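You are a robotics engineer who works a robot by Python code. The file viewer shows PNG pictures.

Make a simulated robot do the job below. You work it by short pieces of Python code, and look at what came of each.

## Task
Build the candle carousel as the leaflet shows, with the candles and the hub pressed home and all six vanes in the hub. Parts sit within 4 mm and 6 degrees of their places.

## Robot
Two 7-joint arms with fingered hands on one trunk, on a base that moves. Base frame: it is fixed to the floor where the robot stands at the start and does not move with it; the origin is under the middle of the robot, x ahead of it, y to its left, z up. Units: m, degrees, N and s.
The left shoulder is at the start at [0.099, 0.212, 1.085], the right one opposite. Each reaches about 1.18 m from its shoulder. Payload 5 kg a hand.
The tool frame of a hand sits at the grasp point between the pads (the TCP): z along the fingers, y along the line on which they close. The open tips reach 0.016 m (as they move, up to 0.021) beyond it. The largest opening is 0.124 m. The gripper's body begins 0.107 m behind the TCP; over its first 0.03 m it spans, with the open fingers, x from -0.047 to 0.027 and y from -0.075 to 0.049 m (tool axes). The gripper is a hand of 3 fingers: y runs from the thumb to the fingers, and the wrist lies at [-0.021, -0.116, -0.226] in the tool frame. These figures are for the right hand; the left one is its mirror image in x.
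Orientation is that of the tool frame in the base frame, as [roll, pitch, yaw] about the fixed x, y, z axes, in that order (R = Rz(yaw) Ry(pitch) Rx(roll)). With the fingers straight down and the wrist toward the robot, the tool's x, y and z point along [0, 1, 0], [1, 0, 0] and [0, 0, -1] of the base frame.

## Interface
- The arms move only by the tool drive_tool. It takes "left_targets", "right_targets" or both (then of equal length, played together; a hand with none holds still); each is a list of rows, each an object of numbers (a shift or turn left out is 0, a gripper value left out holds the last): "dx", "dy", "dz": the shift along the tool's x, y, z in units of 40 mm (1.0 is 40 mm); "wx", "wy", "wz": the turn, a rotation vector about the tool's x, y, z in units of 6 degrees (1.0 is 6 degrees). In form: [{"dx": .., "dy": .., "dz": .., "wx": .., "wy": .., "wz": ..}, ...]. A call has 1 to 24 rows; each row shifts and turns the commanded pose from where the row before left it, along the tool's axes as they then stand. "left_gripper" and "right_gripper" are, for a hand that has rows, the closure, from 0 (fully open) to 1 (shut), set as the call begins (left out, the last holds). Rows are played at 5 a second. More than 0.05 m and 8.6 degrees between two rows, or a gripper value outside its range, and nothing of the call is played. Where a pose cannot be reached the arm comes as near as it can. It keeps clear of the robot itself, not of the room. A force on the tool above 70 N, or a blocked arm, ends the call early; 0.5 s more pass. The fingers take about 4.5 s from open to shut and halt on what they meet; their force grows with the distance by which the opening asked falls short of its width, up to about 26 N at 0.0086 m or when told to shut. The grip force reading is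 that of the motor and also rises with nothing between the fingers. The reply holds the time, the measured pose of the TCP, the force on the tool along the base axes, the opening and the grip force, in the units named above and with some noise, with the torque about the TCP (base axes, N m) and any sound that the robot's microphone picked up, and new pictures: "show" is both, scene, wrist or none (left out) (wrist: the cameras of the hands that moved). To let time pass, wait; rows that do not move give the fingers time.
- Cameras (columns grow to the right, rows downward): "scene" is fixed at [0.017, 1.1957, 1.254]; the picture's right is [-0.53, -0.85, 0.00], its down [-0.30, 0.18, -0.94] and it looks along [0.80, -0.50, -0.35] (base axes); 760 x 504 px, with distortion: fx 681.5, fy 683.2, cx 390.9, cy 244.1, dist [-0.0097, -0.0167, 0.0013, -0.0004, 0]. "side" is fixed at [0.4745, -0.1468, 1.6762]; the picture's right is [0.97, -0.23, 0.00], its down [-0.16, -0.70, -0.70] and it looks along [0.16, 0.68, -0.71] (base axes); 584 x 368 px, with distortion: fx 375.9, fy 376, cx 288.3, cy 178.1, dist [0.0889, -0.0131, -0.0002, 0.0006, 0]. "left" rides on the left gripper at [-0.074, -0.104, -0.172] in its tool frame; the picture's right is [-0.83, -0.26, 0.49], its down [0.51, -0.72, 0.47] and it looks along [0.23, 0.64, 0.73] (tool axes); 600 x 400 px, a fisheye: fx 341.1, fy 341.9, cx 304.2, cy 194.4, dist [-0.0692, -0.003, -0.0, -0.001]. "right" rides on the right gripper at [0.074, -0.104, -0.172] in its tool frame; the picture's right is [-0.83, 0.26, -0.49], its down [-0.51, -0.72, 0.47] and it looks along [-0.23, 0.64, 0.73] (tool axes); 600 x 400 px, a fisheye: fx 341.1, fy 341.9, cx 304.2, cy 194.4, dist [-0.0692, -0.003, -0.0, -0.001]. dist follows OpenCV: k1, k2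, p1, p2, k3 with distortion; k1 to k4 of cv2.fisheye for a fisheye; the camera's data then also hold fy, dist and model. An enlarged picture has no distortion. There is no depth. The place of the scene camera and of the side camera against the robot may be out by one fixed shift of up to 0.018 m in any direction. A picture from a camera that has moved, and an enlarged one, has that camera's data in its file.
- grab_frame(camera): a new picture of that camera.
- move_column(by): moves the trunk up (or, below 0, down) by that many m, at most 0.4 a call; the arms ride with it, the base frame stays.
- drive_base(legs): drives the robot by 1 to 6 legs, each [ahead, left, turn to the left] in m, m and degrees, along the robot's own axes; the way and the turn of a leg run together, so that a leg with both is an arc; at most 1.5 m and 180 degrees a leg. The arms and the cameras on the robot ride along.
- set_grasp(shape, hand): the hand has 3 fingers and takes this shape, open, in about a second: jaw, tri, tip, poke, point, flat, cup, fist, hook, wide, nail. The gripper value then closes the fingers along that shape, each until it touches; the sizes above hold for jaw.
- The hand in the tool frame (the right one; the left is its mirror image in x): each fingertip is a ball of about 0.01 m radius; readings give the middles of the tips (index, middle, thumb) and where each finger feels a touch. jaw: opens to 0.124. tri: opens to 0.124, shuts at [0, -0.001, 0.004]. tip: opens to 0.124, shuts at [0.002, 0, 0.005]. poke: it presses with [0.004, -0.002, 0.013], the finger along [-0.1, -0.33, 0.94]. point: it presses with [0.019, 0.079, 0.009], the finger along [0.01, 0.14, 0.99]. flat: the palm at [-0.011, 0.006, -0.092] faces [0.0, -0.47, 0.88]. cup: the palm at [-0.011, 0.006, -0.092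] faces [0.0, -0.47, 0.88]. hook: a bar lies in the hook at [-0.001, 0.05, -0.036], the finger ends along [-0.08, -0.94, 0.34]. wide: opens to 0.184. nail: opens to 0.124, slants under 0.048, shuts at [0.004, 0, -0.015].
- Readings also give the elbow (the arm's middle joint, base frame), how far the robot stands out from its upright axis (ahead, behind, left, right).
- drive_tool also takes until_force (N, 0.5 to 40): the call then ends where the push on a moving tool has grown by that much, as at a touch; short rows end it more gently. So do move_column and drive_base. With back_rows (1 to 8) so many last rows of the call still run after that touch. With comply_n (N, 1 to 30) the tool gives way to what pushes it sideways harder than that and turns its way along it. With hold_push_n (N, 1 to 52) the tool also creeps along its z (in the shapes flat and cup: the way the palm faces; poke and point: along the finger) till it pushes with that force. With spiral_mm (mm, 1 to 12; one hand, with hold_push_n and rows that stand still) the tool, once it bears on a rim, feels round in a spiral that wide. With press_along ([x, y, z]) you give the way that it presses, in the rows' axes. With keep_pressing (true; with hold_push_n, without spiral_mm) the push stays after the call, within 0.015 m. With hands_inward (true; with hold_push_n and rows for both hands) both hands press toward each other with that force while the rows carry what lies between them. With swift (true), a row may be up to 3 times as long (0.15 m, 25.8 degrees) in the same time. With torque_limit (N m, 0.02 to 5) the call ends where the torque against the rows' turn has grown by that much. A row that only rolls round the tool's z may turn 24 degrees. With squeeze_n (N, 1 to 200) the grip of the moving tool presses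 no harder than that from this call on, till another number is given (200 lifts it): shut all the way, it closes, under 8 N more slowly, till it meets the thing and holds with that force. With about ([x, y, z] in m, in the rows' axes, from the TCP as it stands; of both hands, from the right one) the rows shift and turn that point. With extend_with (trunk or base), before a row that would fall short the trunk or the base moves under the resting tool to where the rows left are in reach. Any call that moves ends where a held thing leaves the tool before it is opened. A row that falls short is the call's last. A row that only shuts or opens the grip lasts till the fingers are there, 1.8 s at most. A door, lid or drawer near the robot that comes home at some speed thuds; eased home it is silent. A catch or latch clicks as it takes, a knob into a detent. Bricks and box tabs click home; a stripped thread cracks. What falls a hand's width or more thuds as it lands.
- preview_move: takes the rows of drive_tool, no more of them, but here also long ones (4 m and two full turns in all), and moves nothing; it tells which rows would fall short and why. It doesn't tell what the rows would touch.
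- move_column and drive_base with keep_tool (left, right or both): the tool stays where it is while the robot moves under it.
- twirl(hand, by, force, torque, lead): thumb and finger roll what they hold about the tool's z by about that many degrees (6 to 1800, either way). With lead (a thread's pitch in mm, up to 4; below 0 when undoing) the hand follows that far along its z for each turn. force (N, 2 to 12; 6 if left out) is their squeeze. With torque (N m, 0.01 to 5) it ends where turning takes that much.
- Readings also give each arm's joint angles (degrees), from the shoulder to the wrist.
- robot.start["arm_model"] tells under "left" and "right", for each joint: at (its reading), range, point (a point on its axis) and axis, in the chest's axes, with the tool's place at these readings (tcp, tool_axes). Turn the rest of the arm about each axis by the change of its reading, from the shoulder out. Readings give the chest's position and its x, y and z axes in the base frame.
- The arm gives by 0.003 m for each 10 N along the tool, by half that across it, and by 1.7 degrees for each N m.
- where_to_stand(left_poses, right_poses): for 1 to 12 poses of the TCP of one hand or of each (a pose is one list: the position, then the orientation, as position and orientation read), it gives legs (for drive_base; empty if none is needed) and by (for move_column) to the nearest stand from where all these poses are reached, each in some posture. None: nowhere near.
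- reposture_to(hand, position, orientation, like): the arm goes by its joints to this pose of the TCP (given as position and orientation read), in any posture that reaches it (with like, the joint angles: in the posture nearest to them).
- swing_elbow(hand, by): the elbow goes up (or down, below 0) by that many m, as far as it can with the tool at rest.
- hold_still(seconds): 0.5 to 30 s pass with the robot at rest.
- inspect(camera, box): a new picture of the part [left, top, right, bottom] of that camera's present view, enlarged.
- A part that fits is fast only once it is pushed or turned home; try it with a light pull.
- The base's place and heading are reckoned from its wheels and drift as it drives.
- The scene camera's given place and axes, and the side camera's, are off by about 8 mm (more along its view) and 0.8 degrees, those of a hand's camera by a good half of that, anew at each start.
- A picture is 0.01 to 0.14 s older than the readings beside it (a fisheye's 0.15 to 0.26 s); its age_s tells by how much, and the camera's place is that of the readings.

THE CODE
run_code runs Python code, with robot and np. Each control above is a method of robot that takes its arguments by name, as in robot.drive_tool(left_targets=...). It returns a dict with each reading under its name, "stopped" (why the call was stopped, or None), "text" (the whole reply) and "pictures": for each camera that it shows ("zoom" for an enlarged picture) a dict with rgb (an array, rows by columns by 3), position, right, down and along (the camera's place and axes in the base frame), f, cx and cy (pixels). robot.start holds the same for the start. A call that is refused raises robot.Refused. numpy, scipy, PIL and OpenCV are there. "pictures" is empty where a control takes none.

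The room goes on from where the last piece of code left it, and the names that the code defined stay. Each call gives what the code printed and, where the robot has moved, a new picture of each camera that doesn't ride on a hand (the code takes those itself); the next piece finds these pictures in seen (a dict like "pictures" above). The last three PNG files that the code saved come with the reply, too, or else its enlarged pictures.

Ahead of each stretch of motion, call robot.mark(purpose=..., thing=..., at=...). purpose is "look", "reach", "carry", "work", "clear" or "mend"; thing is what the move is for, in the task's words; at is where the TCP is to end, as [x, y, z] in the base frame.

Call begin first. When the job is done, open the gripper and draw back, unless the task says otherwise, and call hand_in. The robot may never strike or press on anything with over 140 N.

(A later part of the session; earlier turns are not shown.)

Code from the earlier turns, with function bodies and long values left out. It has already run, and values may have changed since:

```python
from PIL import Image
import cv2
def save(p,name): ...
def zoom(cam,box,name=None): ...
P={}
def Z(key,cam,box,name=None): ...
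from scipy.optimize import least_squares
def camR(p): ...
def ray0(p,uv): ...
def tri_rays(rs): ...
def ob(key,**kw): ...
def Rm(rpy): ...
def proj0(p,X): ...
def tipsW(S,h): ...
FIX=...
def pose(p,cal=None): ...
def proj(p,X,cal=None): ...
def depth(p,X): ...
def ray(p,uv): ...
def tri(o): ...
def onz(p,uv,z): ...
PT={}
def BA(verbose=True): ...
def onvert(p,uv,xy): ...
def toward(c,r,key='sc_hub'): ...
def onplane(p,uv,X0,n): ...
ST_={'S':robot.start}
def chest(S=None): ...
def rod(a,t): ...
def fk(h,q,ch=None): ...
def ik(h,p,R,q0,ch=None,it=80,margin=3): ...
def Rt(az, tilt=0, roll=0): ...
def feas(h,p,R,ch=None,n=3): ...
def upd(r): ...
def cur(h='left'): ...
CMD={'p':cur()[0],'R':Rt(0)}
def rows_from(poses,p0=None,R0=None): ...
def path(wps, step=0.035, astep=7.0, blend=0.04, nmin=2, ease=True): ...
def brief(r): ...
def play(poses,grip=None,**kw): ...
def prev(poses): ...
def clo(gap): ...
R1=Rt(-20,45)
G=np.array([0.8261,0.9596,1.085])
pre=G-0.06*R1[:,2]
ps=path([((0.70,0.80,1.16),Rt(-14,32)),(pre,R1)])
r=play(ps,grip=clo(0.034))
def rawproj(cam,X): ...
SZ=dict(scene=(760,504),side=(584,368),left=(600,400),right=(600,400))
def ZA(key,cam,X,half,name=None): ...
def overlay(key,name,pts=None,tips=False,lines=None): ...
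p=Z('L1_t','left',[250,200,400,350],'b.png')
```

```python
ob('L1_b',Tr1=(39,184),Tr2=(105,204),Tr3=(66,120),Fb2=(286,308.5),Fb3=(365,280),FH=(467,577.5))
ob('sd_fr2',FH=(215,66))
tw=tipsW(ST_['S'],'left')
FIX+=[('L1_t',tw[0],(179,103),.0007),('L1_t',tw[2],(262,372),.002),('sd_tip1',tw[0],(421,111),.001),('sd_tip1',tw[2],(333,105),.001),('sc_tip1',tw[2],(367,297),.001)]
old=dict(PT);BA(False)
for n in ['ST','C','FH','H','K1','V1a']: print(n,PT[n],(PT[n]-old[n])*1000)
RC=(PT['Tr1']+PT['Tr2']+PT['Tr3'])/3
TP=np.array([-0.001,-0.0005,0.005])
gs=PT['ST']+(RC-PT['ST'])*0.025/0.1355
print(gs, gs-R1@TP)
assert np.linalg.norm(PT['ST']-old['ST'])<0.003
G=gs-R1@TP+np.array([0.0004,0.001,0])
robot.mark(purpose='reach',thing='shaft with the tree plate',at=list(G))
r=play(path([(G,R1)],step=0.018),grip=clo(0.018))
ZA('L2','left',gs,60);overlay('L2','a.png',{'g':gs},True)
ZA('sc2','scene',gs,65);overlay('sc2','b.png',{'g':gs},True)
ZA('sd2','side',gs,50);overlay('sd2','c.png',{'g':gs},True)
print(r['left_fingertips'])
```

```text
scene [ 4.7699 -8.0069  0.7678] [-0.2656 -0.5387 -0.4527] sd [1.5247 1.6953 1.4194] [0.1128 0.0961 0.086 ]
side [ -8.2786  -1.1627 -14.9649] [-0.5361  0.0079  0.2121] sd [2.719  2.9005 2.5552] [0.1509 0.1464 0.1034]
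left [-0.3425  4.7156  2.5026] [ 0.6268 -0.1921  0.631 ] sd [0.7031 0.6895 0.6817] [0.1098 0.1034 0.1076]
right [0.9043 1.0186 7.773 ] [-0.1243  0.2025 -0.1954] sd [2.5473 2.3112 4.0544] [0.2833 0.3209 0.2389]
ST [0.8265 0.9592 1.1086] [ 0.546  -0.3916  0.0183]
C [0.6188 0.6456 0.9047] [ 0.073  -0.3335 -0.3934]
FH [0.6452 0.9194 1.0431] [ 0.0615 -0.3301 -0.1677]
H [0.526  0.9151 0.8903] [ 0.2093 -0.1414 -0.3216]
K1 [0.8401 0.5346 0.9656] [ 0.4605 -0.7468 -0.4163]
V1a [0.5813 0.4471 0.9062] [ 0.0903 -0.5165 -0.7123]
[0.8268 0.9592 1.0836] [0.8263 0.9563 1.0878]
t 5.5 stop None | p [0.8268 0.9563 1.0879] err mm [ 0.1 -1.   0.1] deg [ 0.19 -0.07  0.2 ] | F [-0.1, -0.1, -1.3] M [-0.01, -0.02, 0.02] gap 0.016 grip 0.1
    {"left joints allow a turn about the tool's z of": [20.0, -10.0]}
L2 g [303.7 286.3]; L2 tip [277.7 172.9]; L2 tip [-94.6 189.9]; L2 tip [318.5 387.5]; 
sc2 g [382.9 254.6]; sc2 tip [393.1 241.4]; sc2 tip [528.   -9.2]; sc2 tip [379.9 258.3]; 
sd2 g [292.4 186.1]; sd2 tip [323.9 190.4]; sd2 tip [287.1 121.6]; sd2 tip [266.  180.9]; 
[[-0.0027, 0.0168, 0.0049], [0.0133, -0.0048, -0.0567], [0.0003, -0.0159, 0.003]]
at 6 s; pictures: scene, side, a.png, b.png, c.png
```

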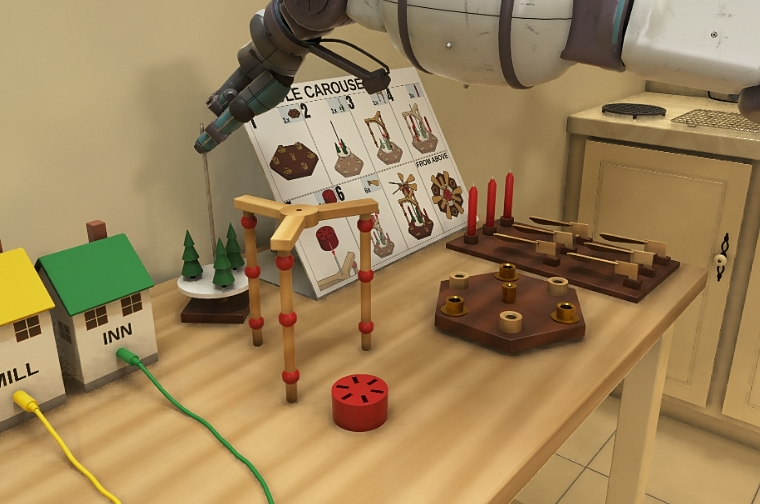

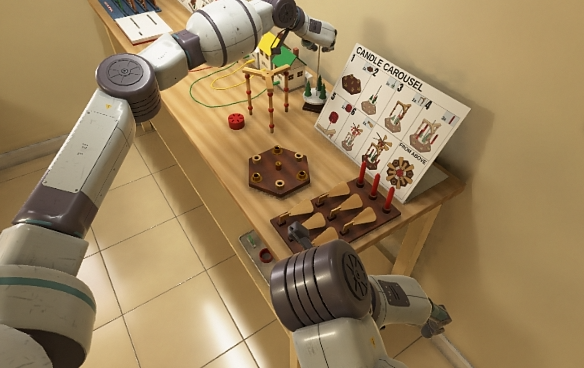

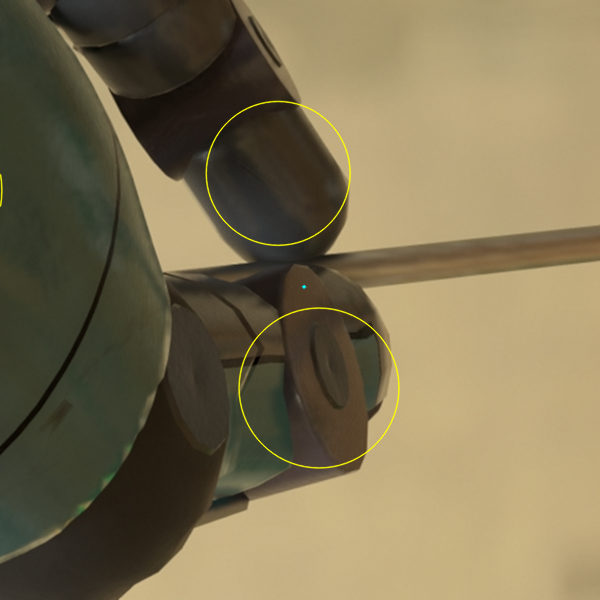

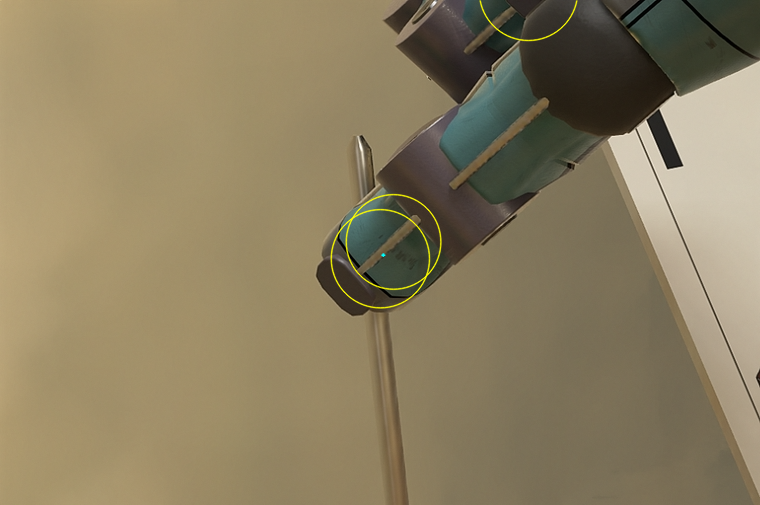

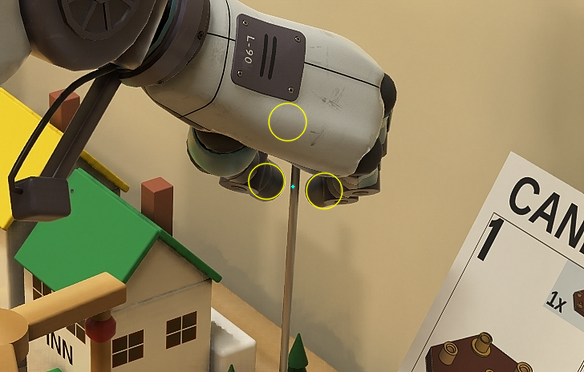

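```python
print(proj(P['sc2'],PT['ST']))
Z('sc_rotor2','scene',[160,115,280,330])['S']=ST_['S'];overlay('sc_rotor2','a.png',{k:PT[k] for k in ['ST','Tr1','Tr2','Tr3','FH']},True)
ZA('sc2b','scene',gs,65);overlay('sc2b','b.png',{'g':gs,'ST':PT['ST']},True)
ZA('L2b','left',gs,60);overlay('L2b','c.png',{'g':gs},True)
print(r['text'])
```

```text
[371.8226 134.2496]
sc_rotor2 ST [341.1  18.2]; sc_rotor2 Tr1 [305.1 268.3]; sc_rotor2 Tr2 [379.9 287.3]; sc_rotor2 Tr3 [406.7 252.8]; sc_rotor2 FH [566.1 223.2]; sc_rotor2 tip [349.7  61.5]; sc_rotor2 tip [404.1 -39.7]; sc_rotor2 tip [344.4  68.3]; 
sc2b g [382.9 254.6]; sc2b ST [371.8 134.2]; sc2b tip [393.1 241.4]; sc2b tip [528.   -9.2]; sc2b tip [379.9 258.3]; 
L2b g [303.7 286.3]; L2b tip [277.7 172.9]; L2b tip [-94.6 189.9]; L2b tip [318.5 387.5]; 
time: 5.5
left_position: [0.8268, 0.9563, 1.0879]
left_orientation: [-180.0, -45.2, 70.2]
left_force: [-0.1, -0.1, -1.3]
left_moment: [-0.01, -0.02, 0.02]
left_finger_gap: 0.016
left_grip_force: 0.1
left_shape: tip
left_fingertips: [[-0.0027, 0.0168, 0.0049], [0.0133, -0.0048, -0.0567], [0.0003, -0.0159, 0.003]]
left_joint angles: [-13.4, 115.9, 41.8, 43.6, 113.6, -39.2, -64.5]
left_elbow: [0.297, 0.6329, 1.2152]
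right_position: [0.6589, 0.0502, 1.0912]
right_orientation: [-180.0, 0.0, 90.0]
right_force: [-0.1, 0.2, 0.4]
right_moment: [-0.02, 0.03, 0.01]
right_finger_gap: 0.1234
right_grip_force: 0.1
right_shape: jaw
right_fingertips: [[0.0089, 0.0707, 0.0034], [-0.0164, 0.0725, 0.0049], [-0.0002, -0.0724, 0.0016]]
right_joint angles: [127.0, 22.0, -59.9, 115.0, 63.3, -115.2, 77.9]
right_elbow: [0.5554, -0.3606, 1.1087]
left joints allow a turn about the tool's z of: [20.0, -10.0]
trunk travel left (down, up): [-0.273, 0.29]
robot x, y, heading: [0.0009, -0.0029, -0.2]
stands out: [0.875, 0.297, 0.983, 0.448]
chest position: [0.0839, 0.0004, 1.0969]
chest axes: [[0.8065, 0.0, -0.5913], [0.0, 1.0, 0.0], [0.5913, 0.0, 0.8065]]
at 6 s; pictures: a.png, b.png, c.png
```

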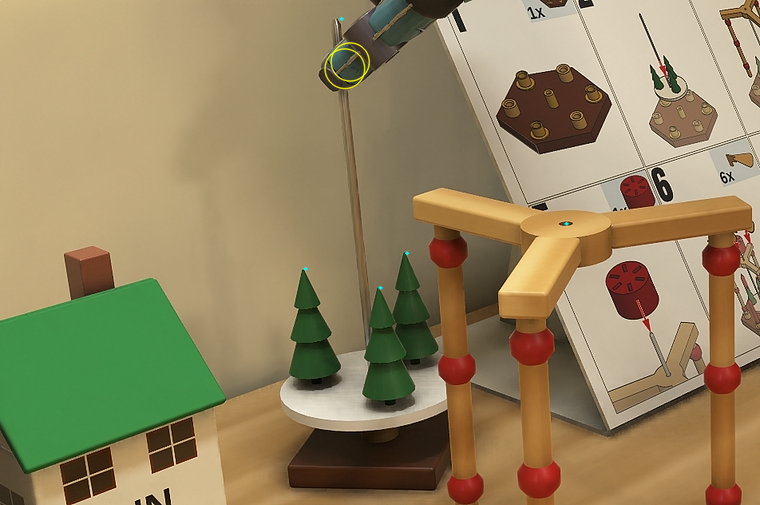

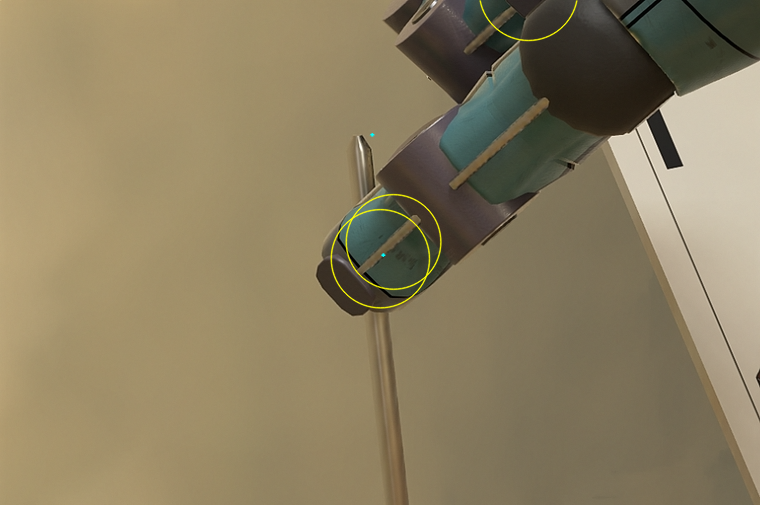

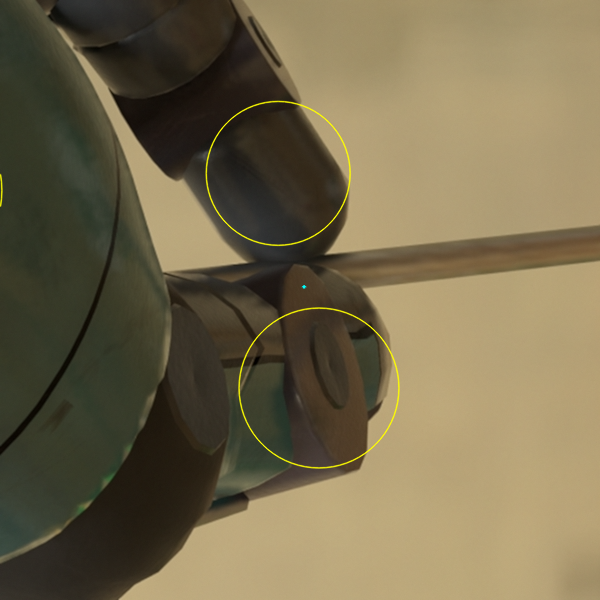

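```python
xh=np.array([np.cos(np.radians(70)),np.sin(np.radians(70)),0])
G=CMD['p']+0.0023*xh
robot.mark(purpose='reach',thing='shaft with the tree plate',at=list(G))
r=play([(G,R1)]*5,grip=1.0)
print(r['left_fingertips'])
ZA('sc2b','scene',gs,65);overlay('sc2b','a.png',{'g':gs,'ST':PT['ST']},True)
ZA('L2b','left',gs,60);overlay('L2b','b.png',{'g':gs},True)
ZA('sd2','side',gs,50);overlay('sd2','c.png',{'g':gs},True)
```

```text
t 7.1 stop None | p [0.8278 0.9581 1.0877] err mm [ 0.3 -1.4 -0.1] deg [ 0.16 -0.13  0.23] | F [0.5, 0.0, -0.4] M [-0.02, -0.06, 0.0] gap 0.0001 grip 25.8
    {'left_mean force': [0.3, -0.07, -0.08], 'left_touch': [[-0.004, 0.002, 0.0051], None, [0.0005, -0.0027, 0.0033]], 'right_mean force': [0.21, -0.2, -0.26], "left joints allow a turn about the tool's z of": [20.0, -10.0]}
[[-0.003, 0.0083, 0.0063], [0.0113, -0.0059, -0.0653], [0.0004, -0.0112, 0.0031]]
sc2b g [382.9 254.6]; sc2b ST [371.8 134.2]; sc2b tip [377.9 256.6]; sc2b tip [553.9 -31.5]; sc2b tip [370.3 254.5]; 
L2b g [303.  284.2]; L2b tip [297.4 229.5]; L2b tip [-140.5  163.8]; L2b tip [304.6 360.1]; 
sd2 g [292.4 186.1]; sd2 tip [309.4 189.6]; sd2 tip [285.4 118.2]; sd2 tip [275.2 179.8];
at 7 s; pictures: scene, side, a.png, b.png, c.png
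```

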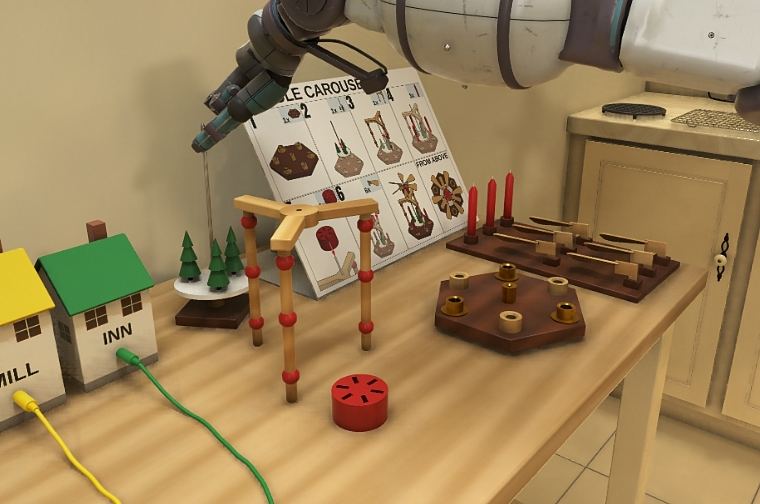

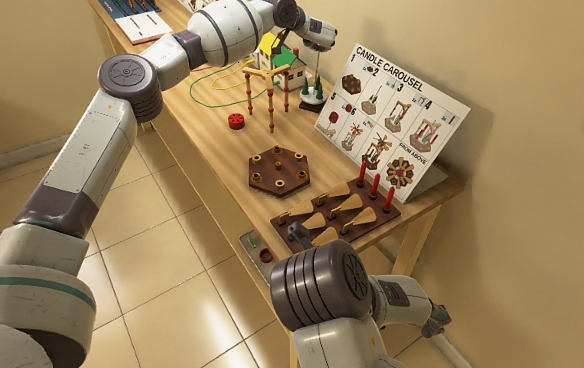

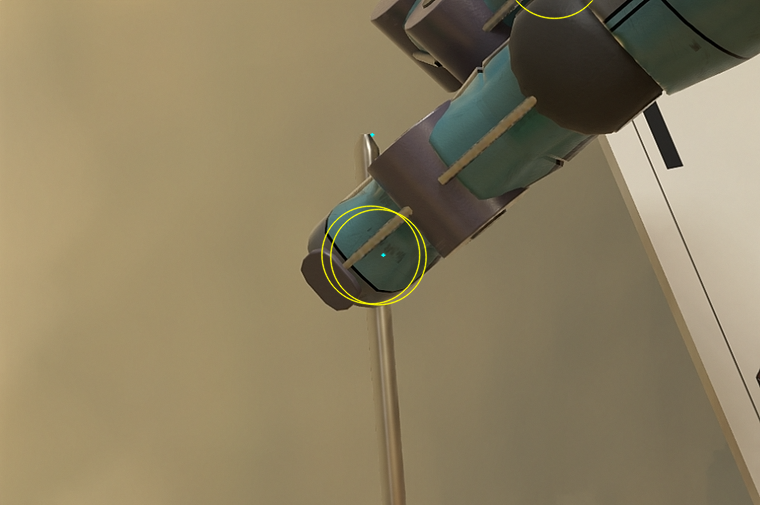

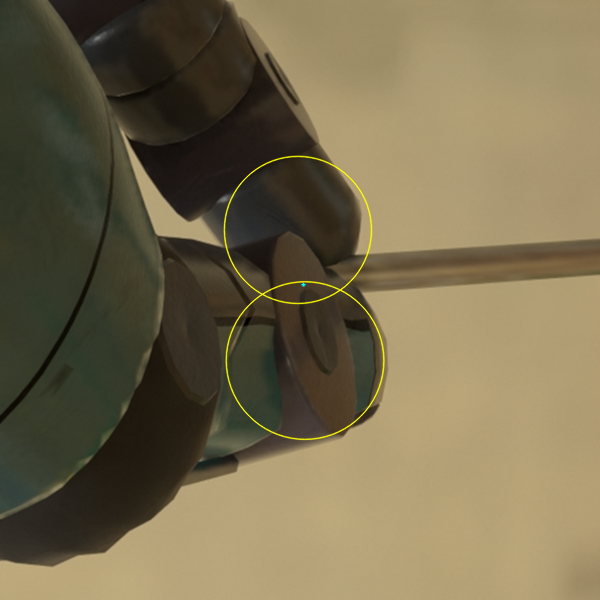

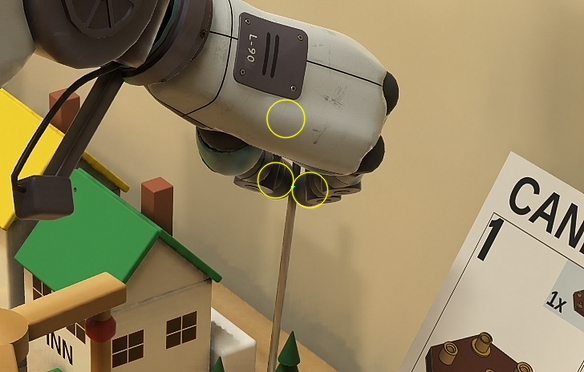

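```python
Z('sc_r3','scene',[150,215,275,335],'a.png')
Z('sd_r3','side',[265,45,365,120],'b.png')
Z('L3','left',[400,190,590,380],'c.png')['S']=ST_['S']
```

```text
at 7 s; pictures: a.png, b.png, c.png
```

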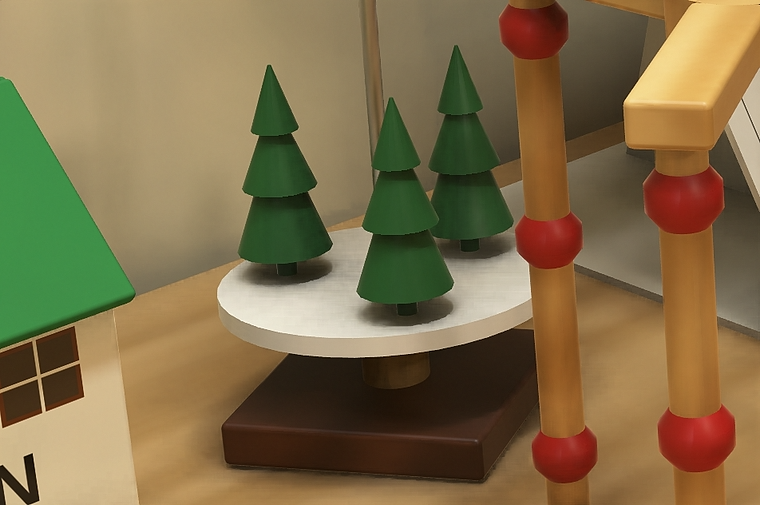

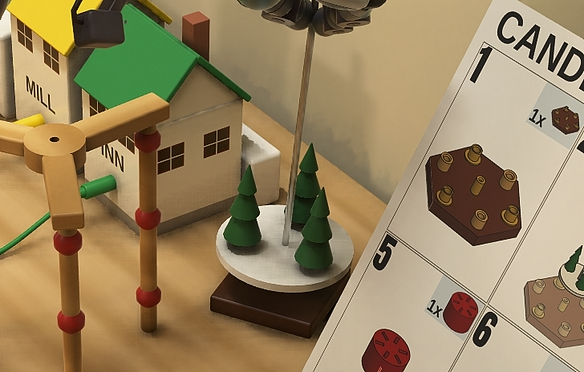

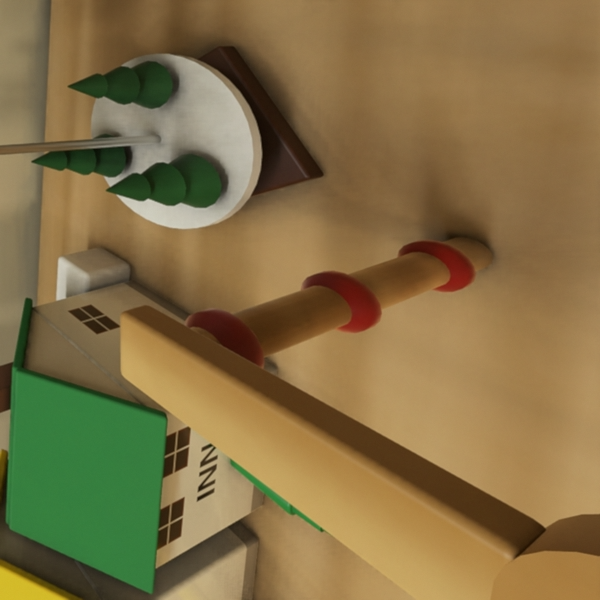

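```python
t1=tri({'sc_r3':(268,65),'sd_r3':(311,142),'L3':(31,161)})
t2=tri({'sc_r3':(391,97),'sd_r3':(249,163),'L3':(105,190)})
t3=tri({'sc_r3':(456,44),'sd_r3':(324,186),'L3':(68,86)})
print(t1,t2,t3,sep='\n')
c=(t1[0]+t2[0]+t3[0])/3
p,R=cur();tc=np.array([[-0.004,0.002,0.0051],[0.0005,-0.0027,0.0033]]).mean(0);pin=p+R@tc
foot=tri({'sd_r3':(285.5,245),'L3':(158,139)})
print(c,pin,foot)
ax=pin-foot[0];ax/=np.linalg.norm(ax);print(ax,np.degrees(np.arccos(ax[2])))
nn=np.cross(t2[0]-t1[0],t3[0]-t1[0]);print(nn/np.linalg.norm(nn))
print('stand corner',tri({'sc_r3':(486,483),'sd_r3':(210,312),'L3':(324,176)}),tri({'sd_r3':(309,340),'L3':(234,46)}),onz('sc_r3',(225,466),.86))
for n in ['Fb2','Fb3']: print(proj(P['L3'],PT[n]))
```

```text
(array([0.8427, 0.9882, 0.9728]), [np.float64(0.0011825294183854466), np.float64(0.0016786614523660941), np.float64(0.002366738350043253)])
(array([0.7913, 0.9671, 0.9753]), [np.float64(0.0010311897027325979), np.float64(0.0018945697123185852), np.float64(0.0023588731243263483)])
(array([0.8355, 0.9327, 0.9721]), [np.float64(0.0011687671597414527), np.float64(0.0012933478779320446), np.float64(0.0019621238223691876)])
[0.8232 0.9626 0.9734] [0.8281 0.9599 1.0835] (array([0.8171, 0.9587, 0.9112]), [np.float64(3.706884850481148e-05), np.float64(3.706884850463367e-05)])
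[0.0634 0.0067 0.998 ] 3.657625489685205
[ 0.0561 -0.0202  0.9982]
stand corner (array([0.7634, 0.9559, 0.8607]), [np.float64(0.002563795545437077), np.float64(0.003265631789466507), np.float64(0.004753235163326928)]) (array([0.8237, 0.9047, 0.8668]), [np.float64(0.0026314079898605096), np.float64(0.002631407989860485)]) [0.8142 1.0217 0.86  ]
[339.6275 301.8833]
[434.4299 266.3208]
at 7 s; pictures: none, as the robot has not moved
```

```python
t1=tri({'sc_r3':(268,65),'sd_r3':(311,142)});t2=tri({'sc_r3':(391,97),'sd_r3':(249,163)});t3=tri({'sc_r3':(456,44),'sd_r3':(324,186)})
c=(t1[0]+t2[0]+t3[0])/3;ax=pin-c;ax/=np.linalg.norm(ax);print(t1[1],c,ax,np.degrees(np.arccos(ax[2])))
def align(a,b=(0,0,1.)):
    v=np.cross(a,b);s=np.linalg.norm(v);return rod(v/s,np.arctan2(s,np.dot(a,b))) if s>1e-9 else np.eye(3)
A=align(ax);piv=pin-ax*0.22
pu=piv+A@(CMD['p']-piv);Ru=A@CMD['R'];print(pu-CMD['p'])
assert np.linalg.norm(pu-CMD['p'])<0.022
robot.mark(purpose='carry',thing='shaft with the tree plate',at=[0.619,0.646,1.095])
ps=path([(pu+[0,0,0.004],Ru),(pu+[0,0,0.05],Ru)],step=0.006,astep=1.5,blend=0.006)
print(len(ps));r=play(ps);print(r['left_fingertips'])
Z('sc_r4','scene',[140,170,290,335],'a.png')
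Z('sd_r4','side',[255,25,375,120],'b.png')
```

```text
[np.float64(3.093737334830096e-05), np.float64(3.0937373348578357e-05)] [0.8223 0.9641 0.9737] [ 0.0529 -0.0385  0.9979] 3.7484588173704307
[-0.0119  0.0086  0.0004]
13
t 10.2 stop None | p [0.8165 0.9684 1.1378] err mm [ 0.9  0.3 -0.4] deg [-0.15  0.04  0.2 ] | F [0.1, -0.6, -0.5] M [0.01, 0.01, -0.01] gap 0.0001 grip 26.0
    {'left_touch': [[-0.0012, 0.0022, 0.0051], None, [-0.0001, -0.0039, 0.0038]], "left joints allow a turn about the tool's z of": [10.0, -20.0]}
[[-0.0037, 0.0081, 0.0052], [0.0121, -0.0028, -0.0709], [0.002, -0.01, 0.0032]]
at 10 s; pictures: scene, side, a.png, b.png
```

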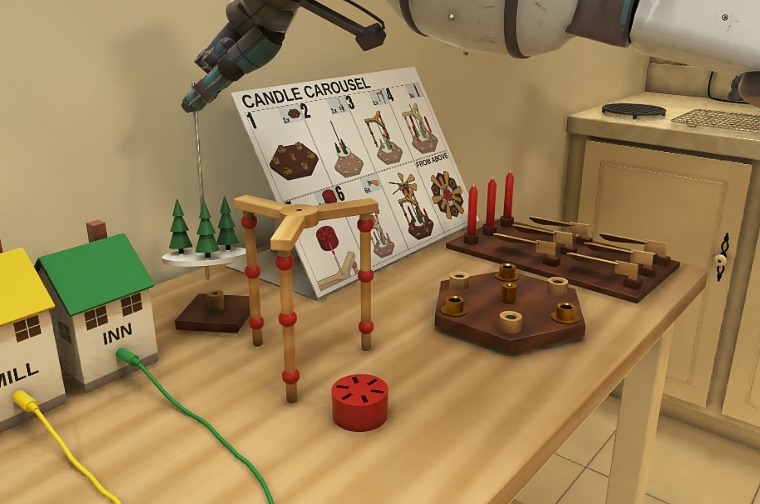

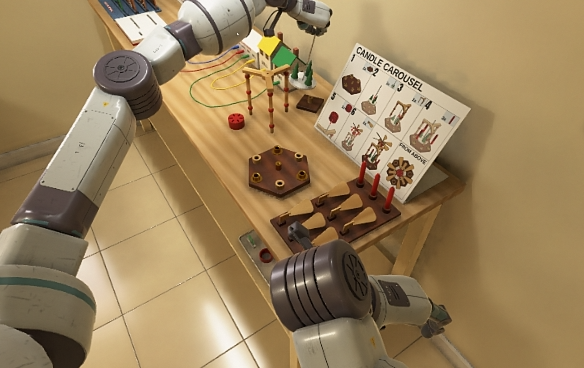

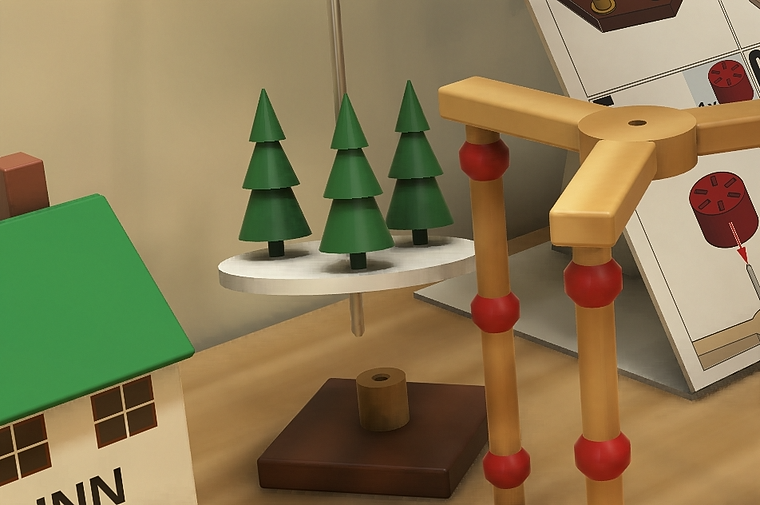

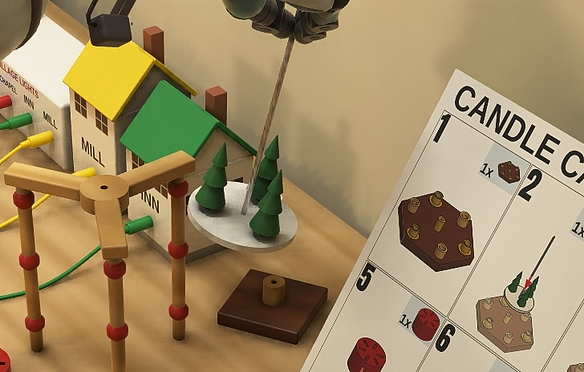

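```python
ts=[tri({'sc_r4':a,'sd_r4':b}) for a,b in [((263,88),(276,134)),((346,91),(223,142)),((409,79),(281,169))]]
c=np.mean([t[0] for t in ts],0);print([t[1][0] for t in ts])
p,R=cur();pin=p+R@np.array([-0.001,-0.0008,0.0044]);ax=pin-c;ax/=np.linalg.norm(ax);print(c,pin,ax,np.degrees(np.arccos(ax[2])))
def online(key,uv,X0,a):
    o,d=ray(key,uv);M=np.c_[d,-a];t=np.linalg.lstsq(M,X0-o,rcond=None)[0];return t[1],X0+a*t[1],np.linalg.norm(o+d*t[0]-X0-a*t[1])
print('bottom',online('sc_r4',(359,337),pin,ax))
print('stand top',tri({'sc_r4':(381,376),'sd_r4':(274,282)}))
print('frame',tri({'sc_r4':(637,122.5),'sd_r4':(104,187)}),PT['FH'])
A=align(ax);Ru=A@CMD['R']
print(Ru,'cam offs',Ru@[-0.074,-0.104,-0.172],'wrist',Ru@[0.021,-0.116,-0.226])
ps=path([(CMD['p']+[0.004,-0.004,0.025],Ru),((0.76,0.86,1.165),Ru),((0.62,0.646,1.145),Ru)],step=0.025,astep=4)
prev(ps)
```

```text
[np.float64(0.00012084715048543468), np.float64(0.0006027417178185261), np.float64(0.00010896509276802869)]
[0.7932 0.9788 1.0265] [0.8168 0.9708 1.1339] [ 0.2137 -0.0725  0.9742] 13.04038238080607
bottom (np.float64(-0.2087255431587996), array([0.7722, 0.9859, 0.9305]), np.float64(0.0007892472599121155))
stand top (array([0.8086, 0.9691, 0.8947]), [np.float64(0.0006204969117952345), np.float64(0.0006204969117951418)])
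frame (array([0.6455, 0.9195, 1.0432]), [np.float64(6.214146904709024e-05), np.float64(6.21414690471249e-05)]) [0.6452 0.9194 1.0431]
[[ 0.0575  0.9002  0.4316]
 [ 0.7414 -0.328   0.5854]
 [ 0.6686  0.2864 -0.6863]] cam offs [-0.1721 -0.1214  0.0388] wrist [-0.2008 -0.0787  0.1359]
21 rows: every row is in reach
left fingertips at the last pose, as now bent (base frame): [[0.63, 0.643, 1.142], [0.588, 0.613, 1.201], [0.613, 0.652, 1.141]]
at 10 s; pictures: scene, side
```

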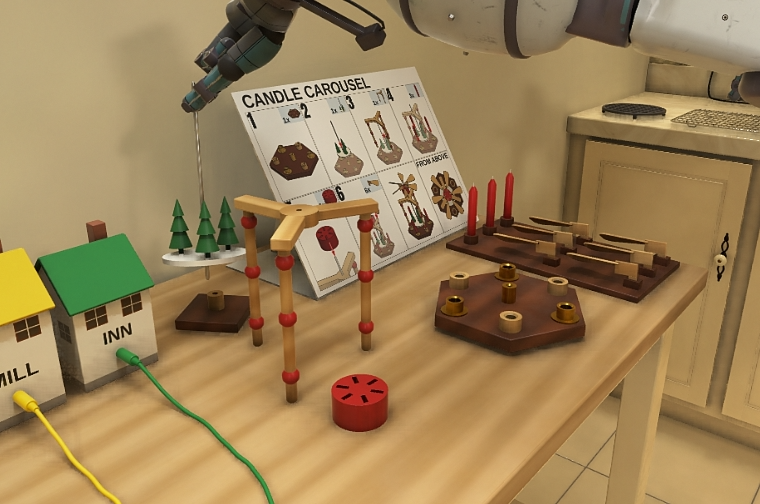

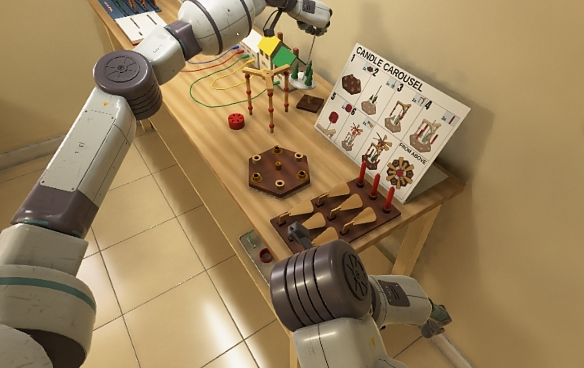

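```python
axT=R.T@ax;print(axT)
r=play(path([(CMD['p']+[0.0,-0.018,0.028],Ru)],step=0.02,astep=3));print(r['left_fingertips'])
Z('sc_r5','scene',[140,140,300,300],'a.png')
Z('sd_r5','side',[255,15,375,110],'b.png')
```

```text
[ 0.6661  0.2865 -0.6886]
t 12.0 stop None | p [0.8162 0.9491 1.1651] err mm [ 0.6 -1.  -1.1] deg [ 0.04 -0.04  0.2 ] | F [-0.4, -0.5, -1.3] M [0.01, 0.01, -0.01] gap 0.0001 grip 25.8
    {'left_touch': [[-0.0021, 0.0024, 0.0049], None, [-0.001, -0.0041, 0.0043]], "left joints allow a turn about the tool's z of": [30.0, -10.0]}
[[-0.0037, 0.0081, 0.0052], [0.0121, -0.0028, -0.0709], [0.0007, -0.0098, 0.0027]]
at 12 s; pictures: scene, side, a.png, b.png
```

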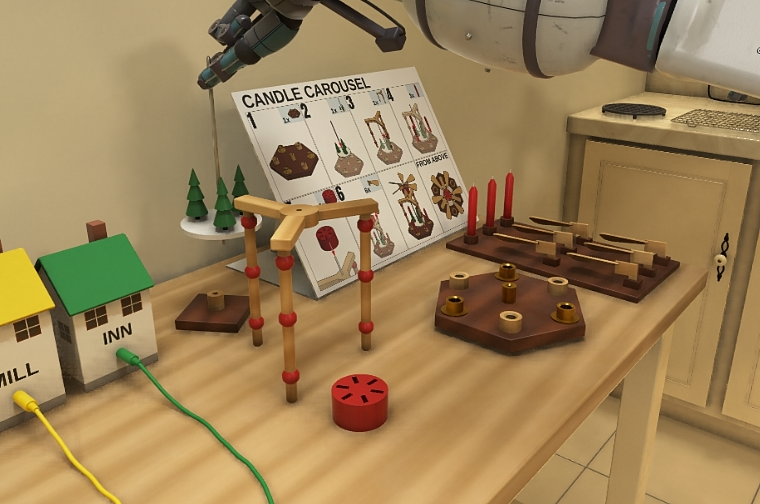

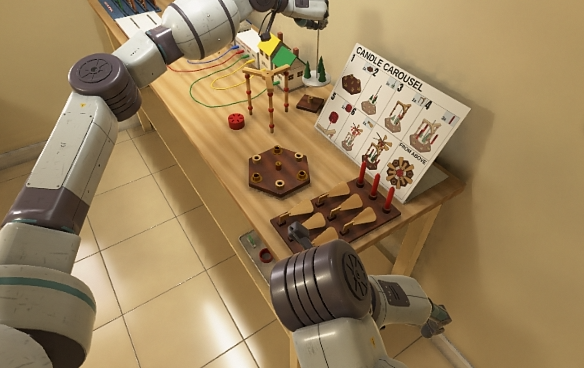

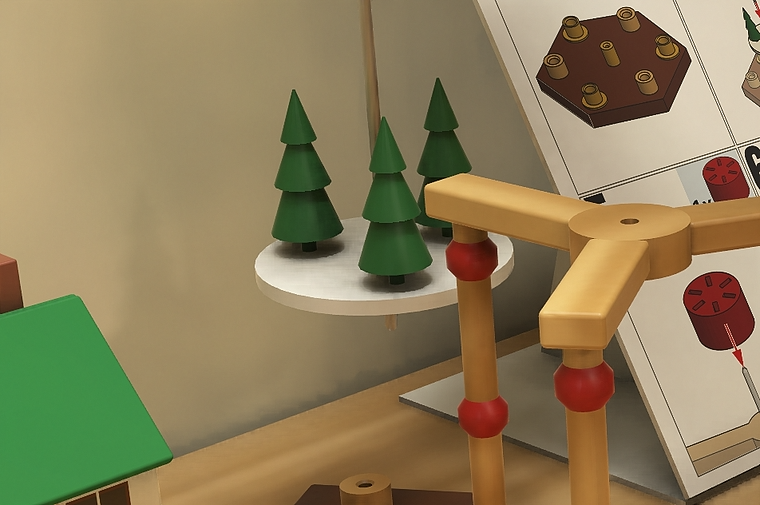

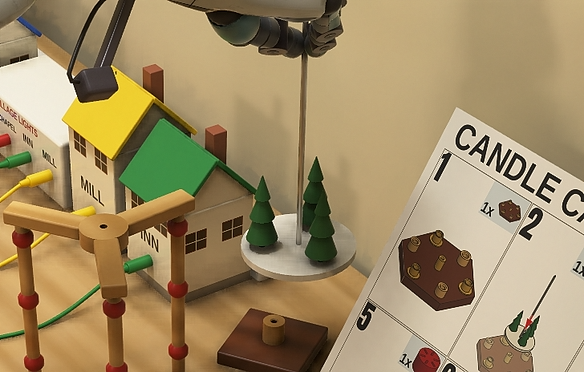

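```python
ts=[tri({'sc_r5':a,'sd_r5':b}) for a,b in [((294,88),(317,155)),((384,116),(263,175)),((437,77),(324,191))]]
c=np.mean([t[0] for t in ts],0);print([t[1][0] for t in ts])
TPs=np.array([-0.001,-0.0008,0.0044])
p,R=cur();pin=p+R@TPs;ax=pin-c;ax/=np.linalg.norm(ax);print(c,pin,ax,np.degrees(np.arccos(ax[2])))
assert ax[2]>0.998
Ru=align(ax)@CMD['R']
tg=np.r_[PT['C'][:2],1.129]-Ru@TPs
robot.mark(purpose='carry',thing='shaft with the tree plate',at=list(tg-[0,0,0.038]))
r=play(path([((0.757,0.855,1.17),Ru),((0.64,0.678,1.16),Ru),(tg,Ru)],step=0.028,astep=4));print(r['left_fingertips'])
ZA('sc6','scene',np.r_[PT['C'][:2],0.96],130,'a.png')
ZA('sd6','side',np.r_[PT['C'][:2],1.0],85,'b.png')
ZA('L6','left',np.r_[PT['C'][:2],0.97],90,'c.png');
```

```text
[np.float64(0.000249454234139949), np.float64(0.00015054511364323366), np.float64(0.0007041631499311742)]
[0.8201 0.9491 1.0513] [0.8173 0.9512 1.1612] [-0.0255  0.0188  0.9995] 1.8143527635613197
t 15.6 stop None | p [0.6195 0.6446 1.1327] err mm [ 1.7  1.2 -0.2] deg [-0.3  -0.01  0.21] | F [0.3, 0.0, -1.5] M [-0.01, 0.0, 0.01] gap 0.0001 grip 26.1
    {'left_touch': [[-0.0028, 0.0017, 0.0043], None, [-0.0021, -0.0028, 0.0044]], "left joints allow a turn about the tool's z of": [190.0, -140.0]}
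[[-0.0049, 0.0075, 0.0062], [0.0121, -0.0028, -0.0709], [-0.0011, -0.01, 0.0038]]
at 16 s; pictures: scene, side, a.png, b.png, c.png
```

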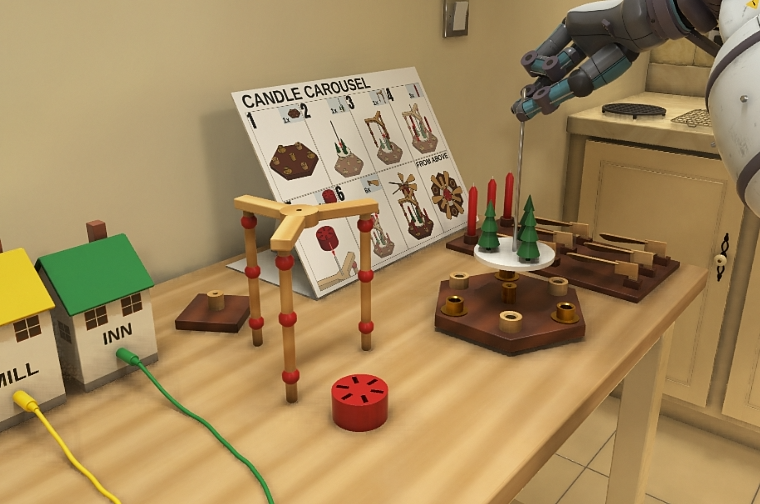

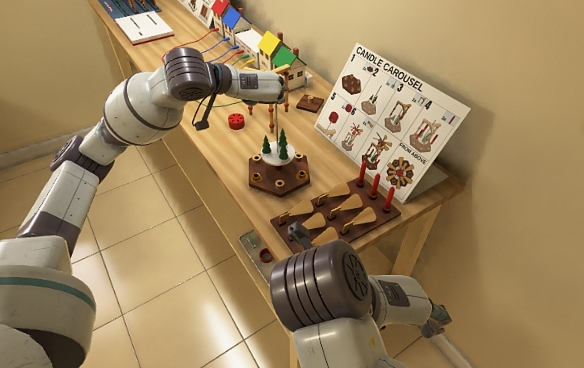

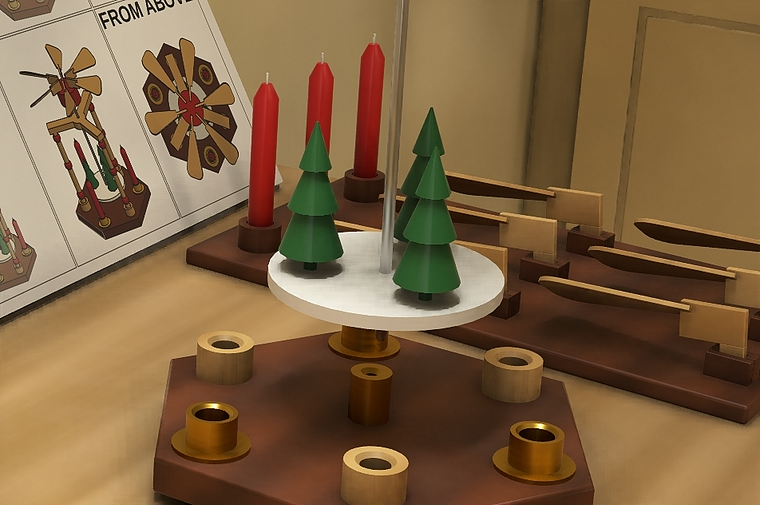

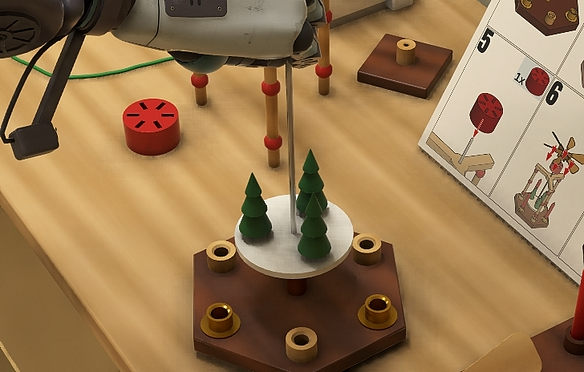

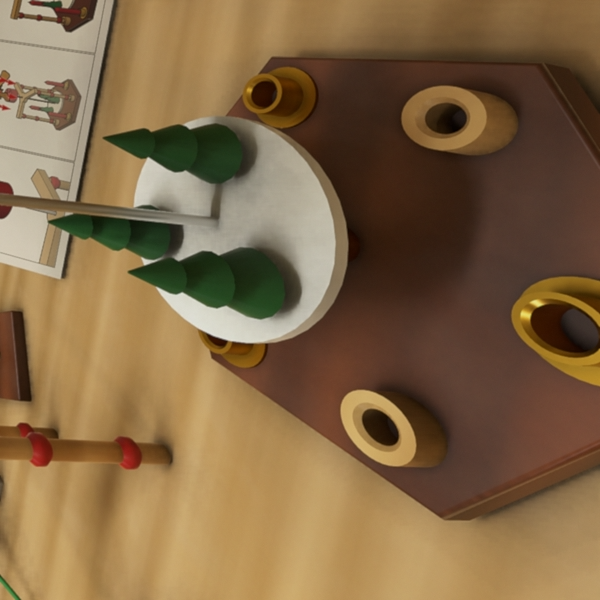

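```python
ts=[tri({'sc6':a,'sd6':b,'L6':c_}) for a,b,c_ in [((317,120),(310,148),(47,221)),((436,146),(252,171),(127,271)),((432,106),(313.5,190),(102,138))]]
for t in ts:print(t[0],np.round(t[1],4))
ts2=[tri({'sc6':a,'sd6':b}) for a,b in [((317,120),(310,148)),((436,146),(252,171)),((432,106),(313.5,190))]]
c=np.mean([t[0] for t in ts],0);c2=np.mean([t[0] for t in ts2],0)
foot=tri({'sc6':(385.5,271),'sd6':(294,232),'L6':(215,221)});print(foot)
p,R=cur();pin=p+R@np.array([-0.0025,-0.0008,0.0046]);print(c,c2,pin)
for n in ['W1','W2','B1','B2']:print(n,proj(P['L6'],PT[n]).round(1))
ax=pin-c;ax/=np.linalg.norm(ax);bot=c-ax*0.0985;print(ax,bot,PT['C'])
ZA('sc6b','scene',np.r_[PT['C'][:2],0.92],60);overlay('sc6b','a.png',{'bot':bot,'C':PT['C']})
```

```text
[0.6386 0.668  1.0191] [0.0011 0.0007 0.0016]
[0.5866 0.649  1.0189] [0.0012 0.0009 0.0013]
[0.6287 0.6137 1.0199] [0.0016 0.0006 0.0012]
(array([0.6185, 0.6424, 0.9529]), [np.float64(0.00144572429414892), np.float64(0.000993475156857886), np.float64(0.0021312237558667956)])
[0.618  0.6435 1.0193] [0.6173 0.6442 1.0187] [0.6205 0.6458 1.1276]
W1 [440.6 120.1]
W2 [374.3 426. ]
B1 [260.1  95.1]
B2 [557.3 327.2]
[0.0232 0.0205 0.9995] [0.6157 0.6415 0.9209] [0.6188 0.6456 0.9047]
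sc6b bot [405.7 251.8]; sc6b C [374.7 324.1];
at 16 s; pictures: a.png
```

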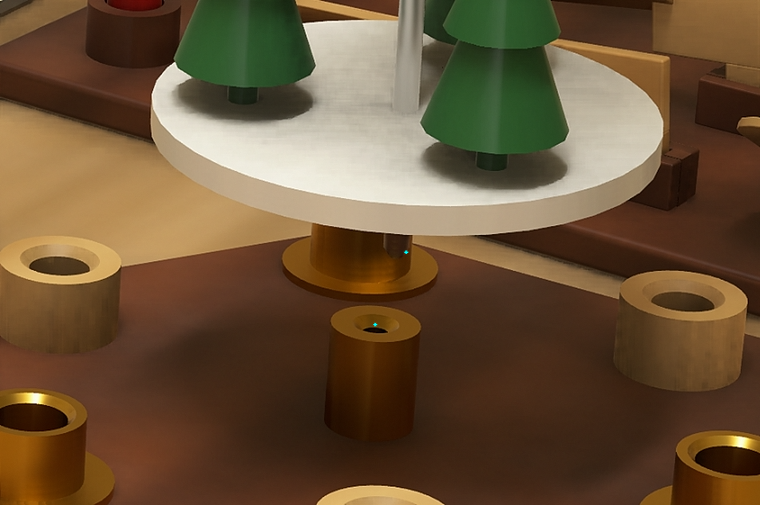

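```python
from scipy.ndimage import map_coordinates,gaussian_filter
def edgefit(model,x0,keys,scale,win=(8,5,3,2),prior=None,thr=2.5,draw=None):
    # model(x,p)-> (N,3) points,(N,3) tangents
    x=np.array(x0,float);scale=np.array(scale,float)
    for w in win:
        data=[]
        for k in keys:
            p=P[k]
            if '_g' not in p: p['_g']=gaussian_filter(p['rgb'].astype(float),(0.8,0.8,0))
            X,T=model(x,p);uv=proj(p,X);t=proj(p,X+1e-4*T)-uv;t/=np.linalg.norm(t,axis=1)[:,None]+1e-12;n=np.c_[-t[:,1],t[:,0]]
            s=np.arange(-w-1,w+1.01,0.25);q=uv[:,None]+s[None,:,None]*n[:,None]
            I=np.mean([np.stack([map_coordinates(p['_g'][...,c],[q[...,1]+a*t[:,None,1],q[...,0]+a*t[:,None,0]],order=1,mode='nearest') for c in range(3)],-1) for a in(-1.5,0,1.5)],0)
            g=np.linalg.norm(I[:,4:]-I[:,:-4],axis=-1);sm=s[2:-2]
            j=(g*np.exp(-0.5*(sm/(1.2*w))**2)).argmax(1);H,W=p['rgb'].shape[:2]
            ok=(g[np.arange(len(j)),j]>thr)&(j>0)&(j<len(sm)-1)&(uv[:,0]>2)&(uv[:,0]<W-3)&(uv[:,1]>2)&(uv[:,1]<H-3)
            data.append((p,ok,(uv+sm[j][:,None]*n)[ok],n[ok]))
        def res(y):
            r=[(((proj(p,model(y,p)[0])[ok]-m)*n).sum(1))*p.get('w',1) for p,ok,m,n in data]
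            if prior is not None: r.append((y-np.array(x0))/np.array(prior))
            return np.concatenate(r)
        so=least_squares(res,x,x_scale=scale,loss='cauchy',f_scale=max(0.5,w/4));x=so.x
    print('fit: n',[int(d[1].sum()) for d in data],'med|r|',[float(np.median(np.abs(((proj(p,model(x,p)[0])[ok]-m)*n).sum(1))).round(2)) if ok.any() else None for p,ok,m,n in data])
    if draw:
        for k,nm in zip(keys,draw):
            if nm: dots(k,model(x,P[k])[0],nm)
    return x
def dots(k,X,nm):
    im=P[k]['rgb'].copy()
    for uv in proj(P[k],X):
        if np.all(np.abs(uv)<5000): cv2.circle(im,tuple(int(round(v*16)) for v in uv),10,(0,255,255),-1,cv2.LINE_AA,4)
    Image.fromarray(im).save(nm)
def cyl_sil(p,X0,a,r,ss):
    o,_=pose(p);n=np.cross(a,X0-o);n/=np.linalg.norm(n);A=X0+np.outer(ss,a)
    return np.vstack([A+r*n,A-r*n]),np.tile(a,(2*len(ss),1))
def circ(X0,a,r,n=40,t0=0,t1=360):
    A=align((0,0,1.),a);t=np.radians(np.linspace(t0,t1,n,endpoint=False))
    return X0+r*np.c_[np.cos(t),np.sin(t),0*t]@A.T,np.c_[-np.sin(t),np.cos(t),0*t]@A.T
def seg(a,b,n): 
    a=np.array(a,float);b=np.array(b,float);t=(np.arange(n)+.5)/n
    return a+np.outer(t,b-a),np.tile((b-a)/np.linalg.norm(b-a),(n,1))
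def cat(*ms): return np.vstack([m[0] for m in ms]),np.vstack([m[1] for m in ms])
def unit(v): v=np.array(v,float);return v/np.linalg.norm(v)
def rotor_model(x,p):
    a=unit([x[3],x[4],1]);return cat(cyl_sil(p,x[:3],a,0.0025,np.linspace(0.005,0.155,50)),circ(x[:3],a,0.05,60))
xr=edgefit(rotor_model,[0.6160,0.6433,0.9527,0.022,0.017],['sc6','sd6','sc6b'],[.001]*3+[.01]*2,win=(4,3,2),draw=['a.png','b.png','c.png'])
ax=unit([xr[3],xr[4],1]);print(xr,online('sc6b',(397,256),xr[:3],ax),xr[:3]+ax*0.175)
```

```text
fit: n [122, 154, 60] med|r| [0.24, 0.24, 0.19]
[ 0.6172  0.6432  0.9518 -0.0008  0.0099] (np.float64(-0.03212457020708229), array([0.6172, 0.6429, 0.9197]), np.float64(0.0003703363424075902)) [0.6171 0.6449 1.1268]
at 16 s; pictures: a.png, b.png, c.png
```

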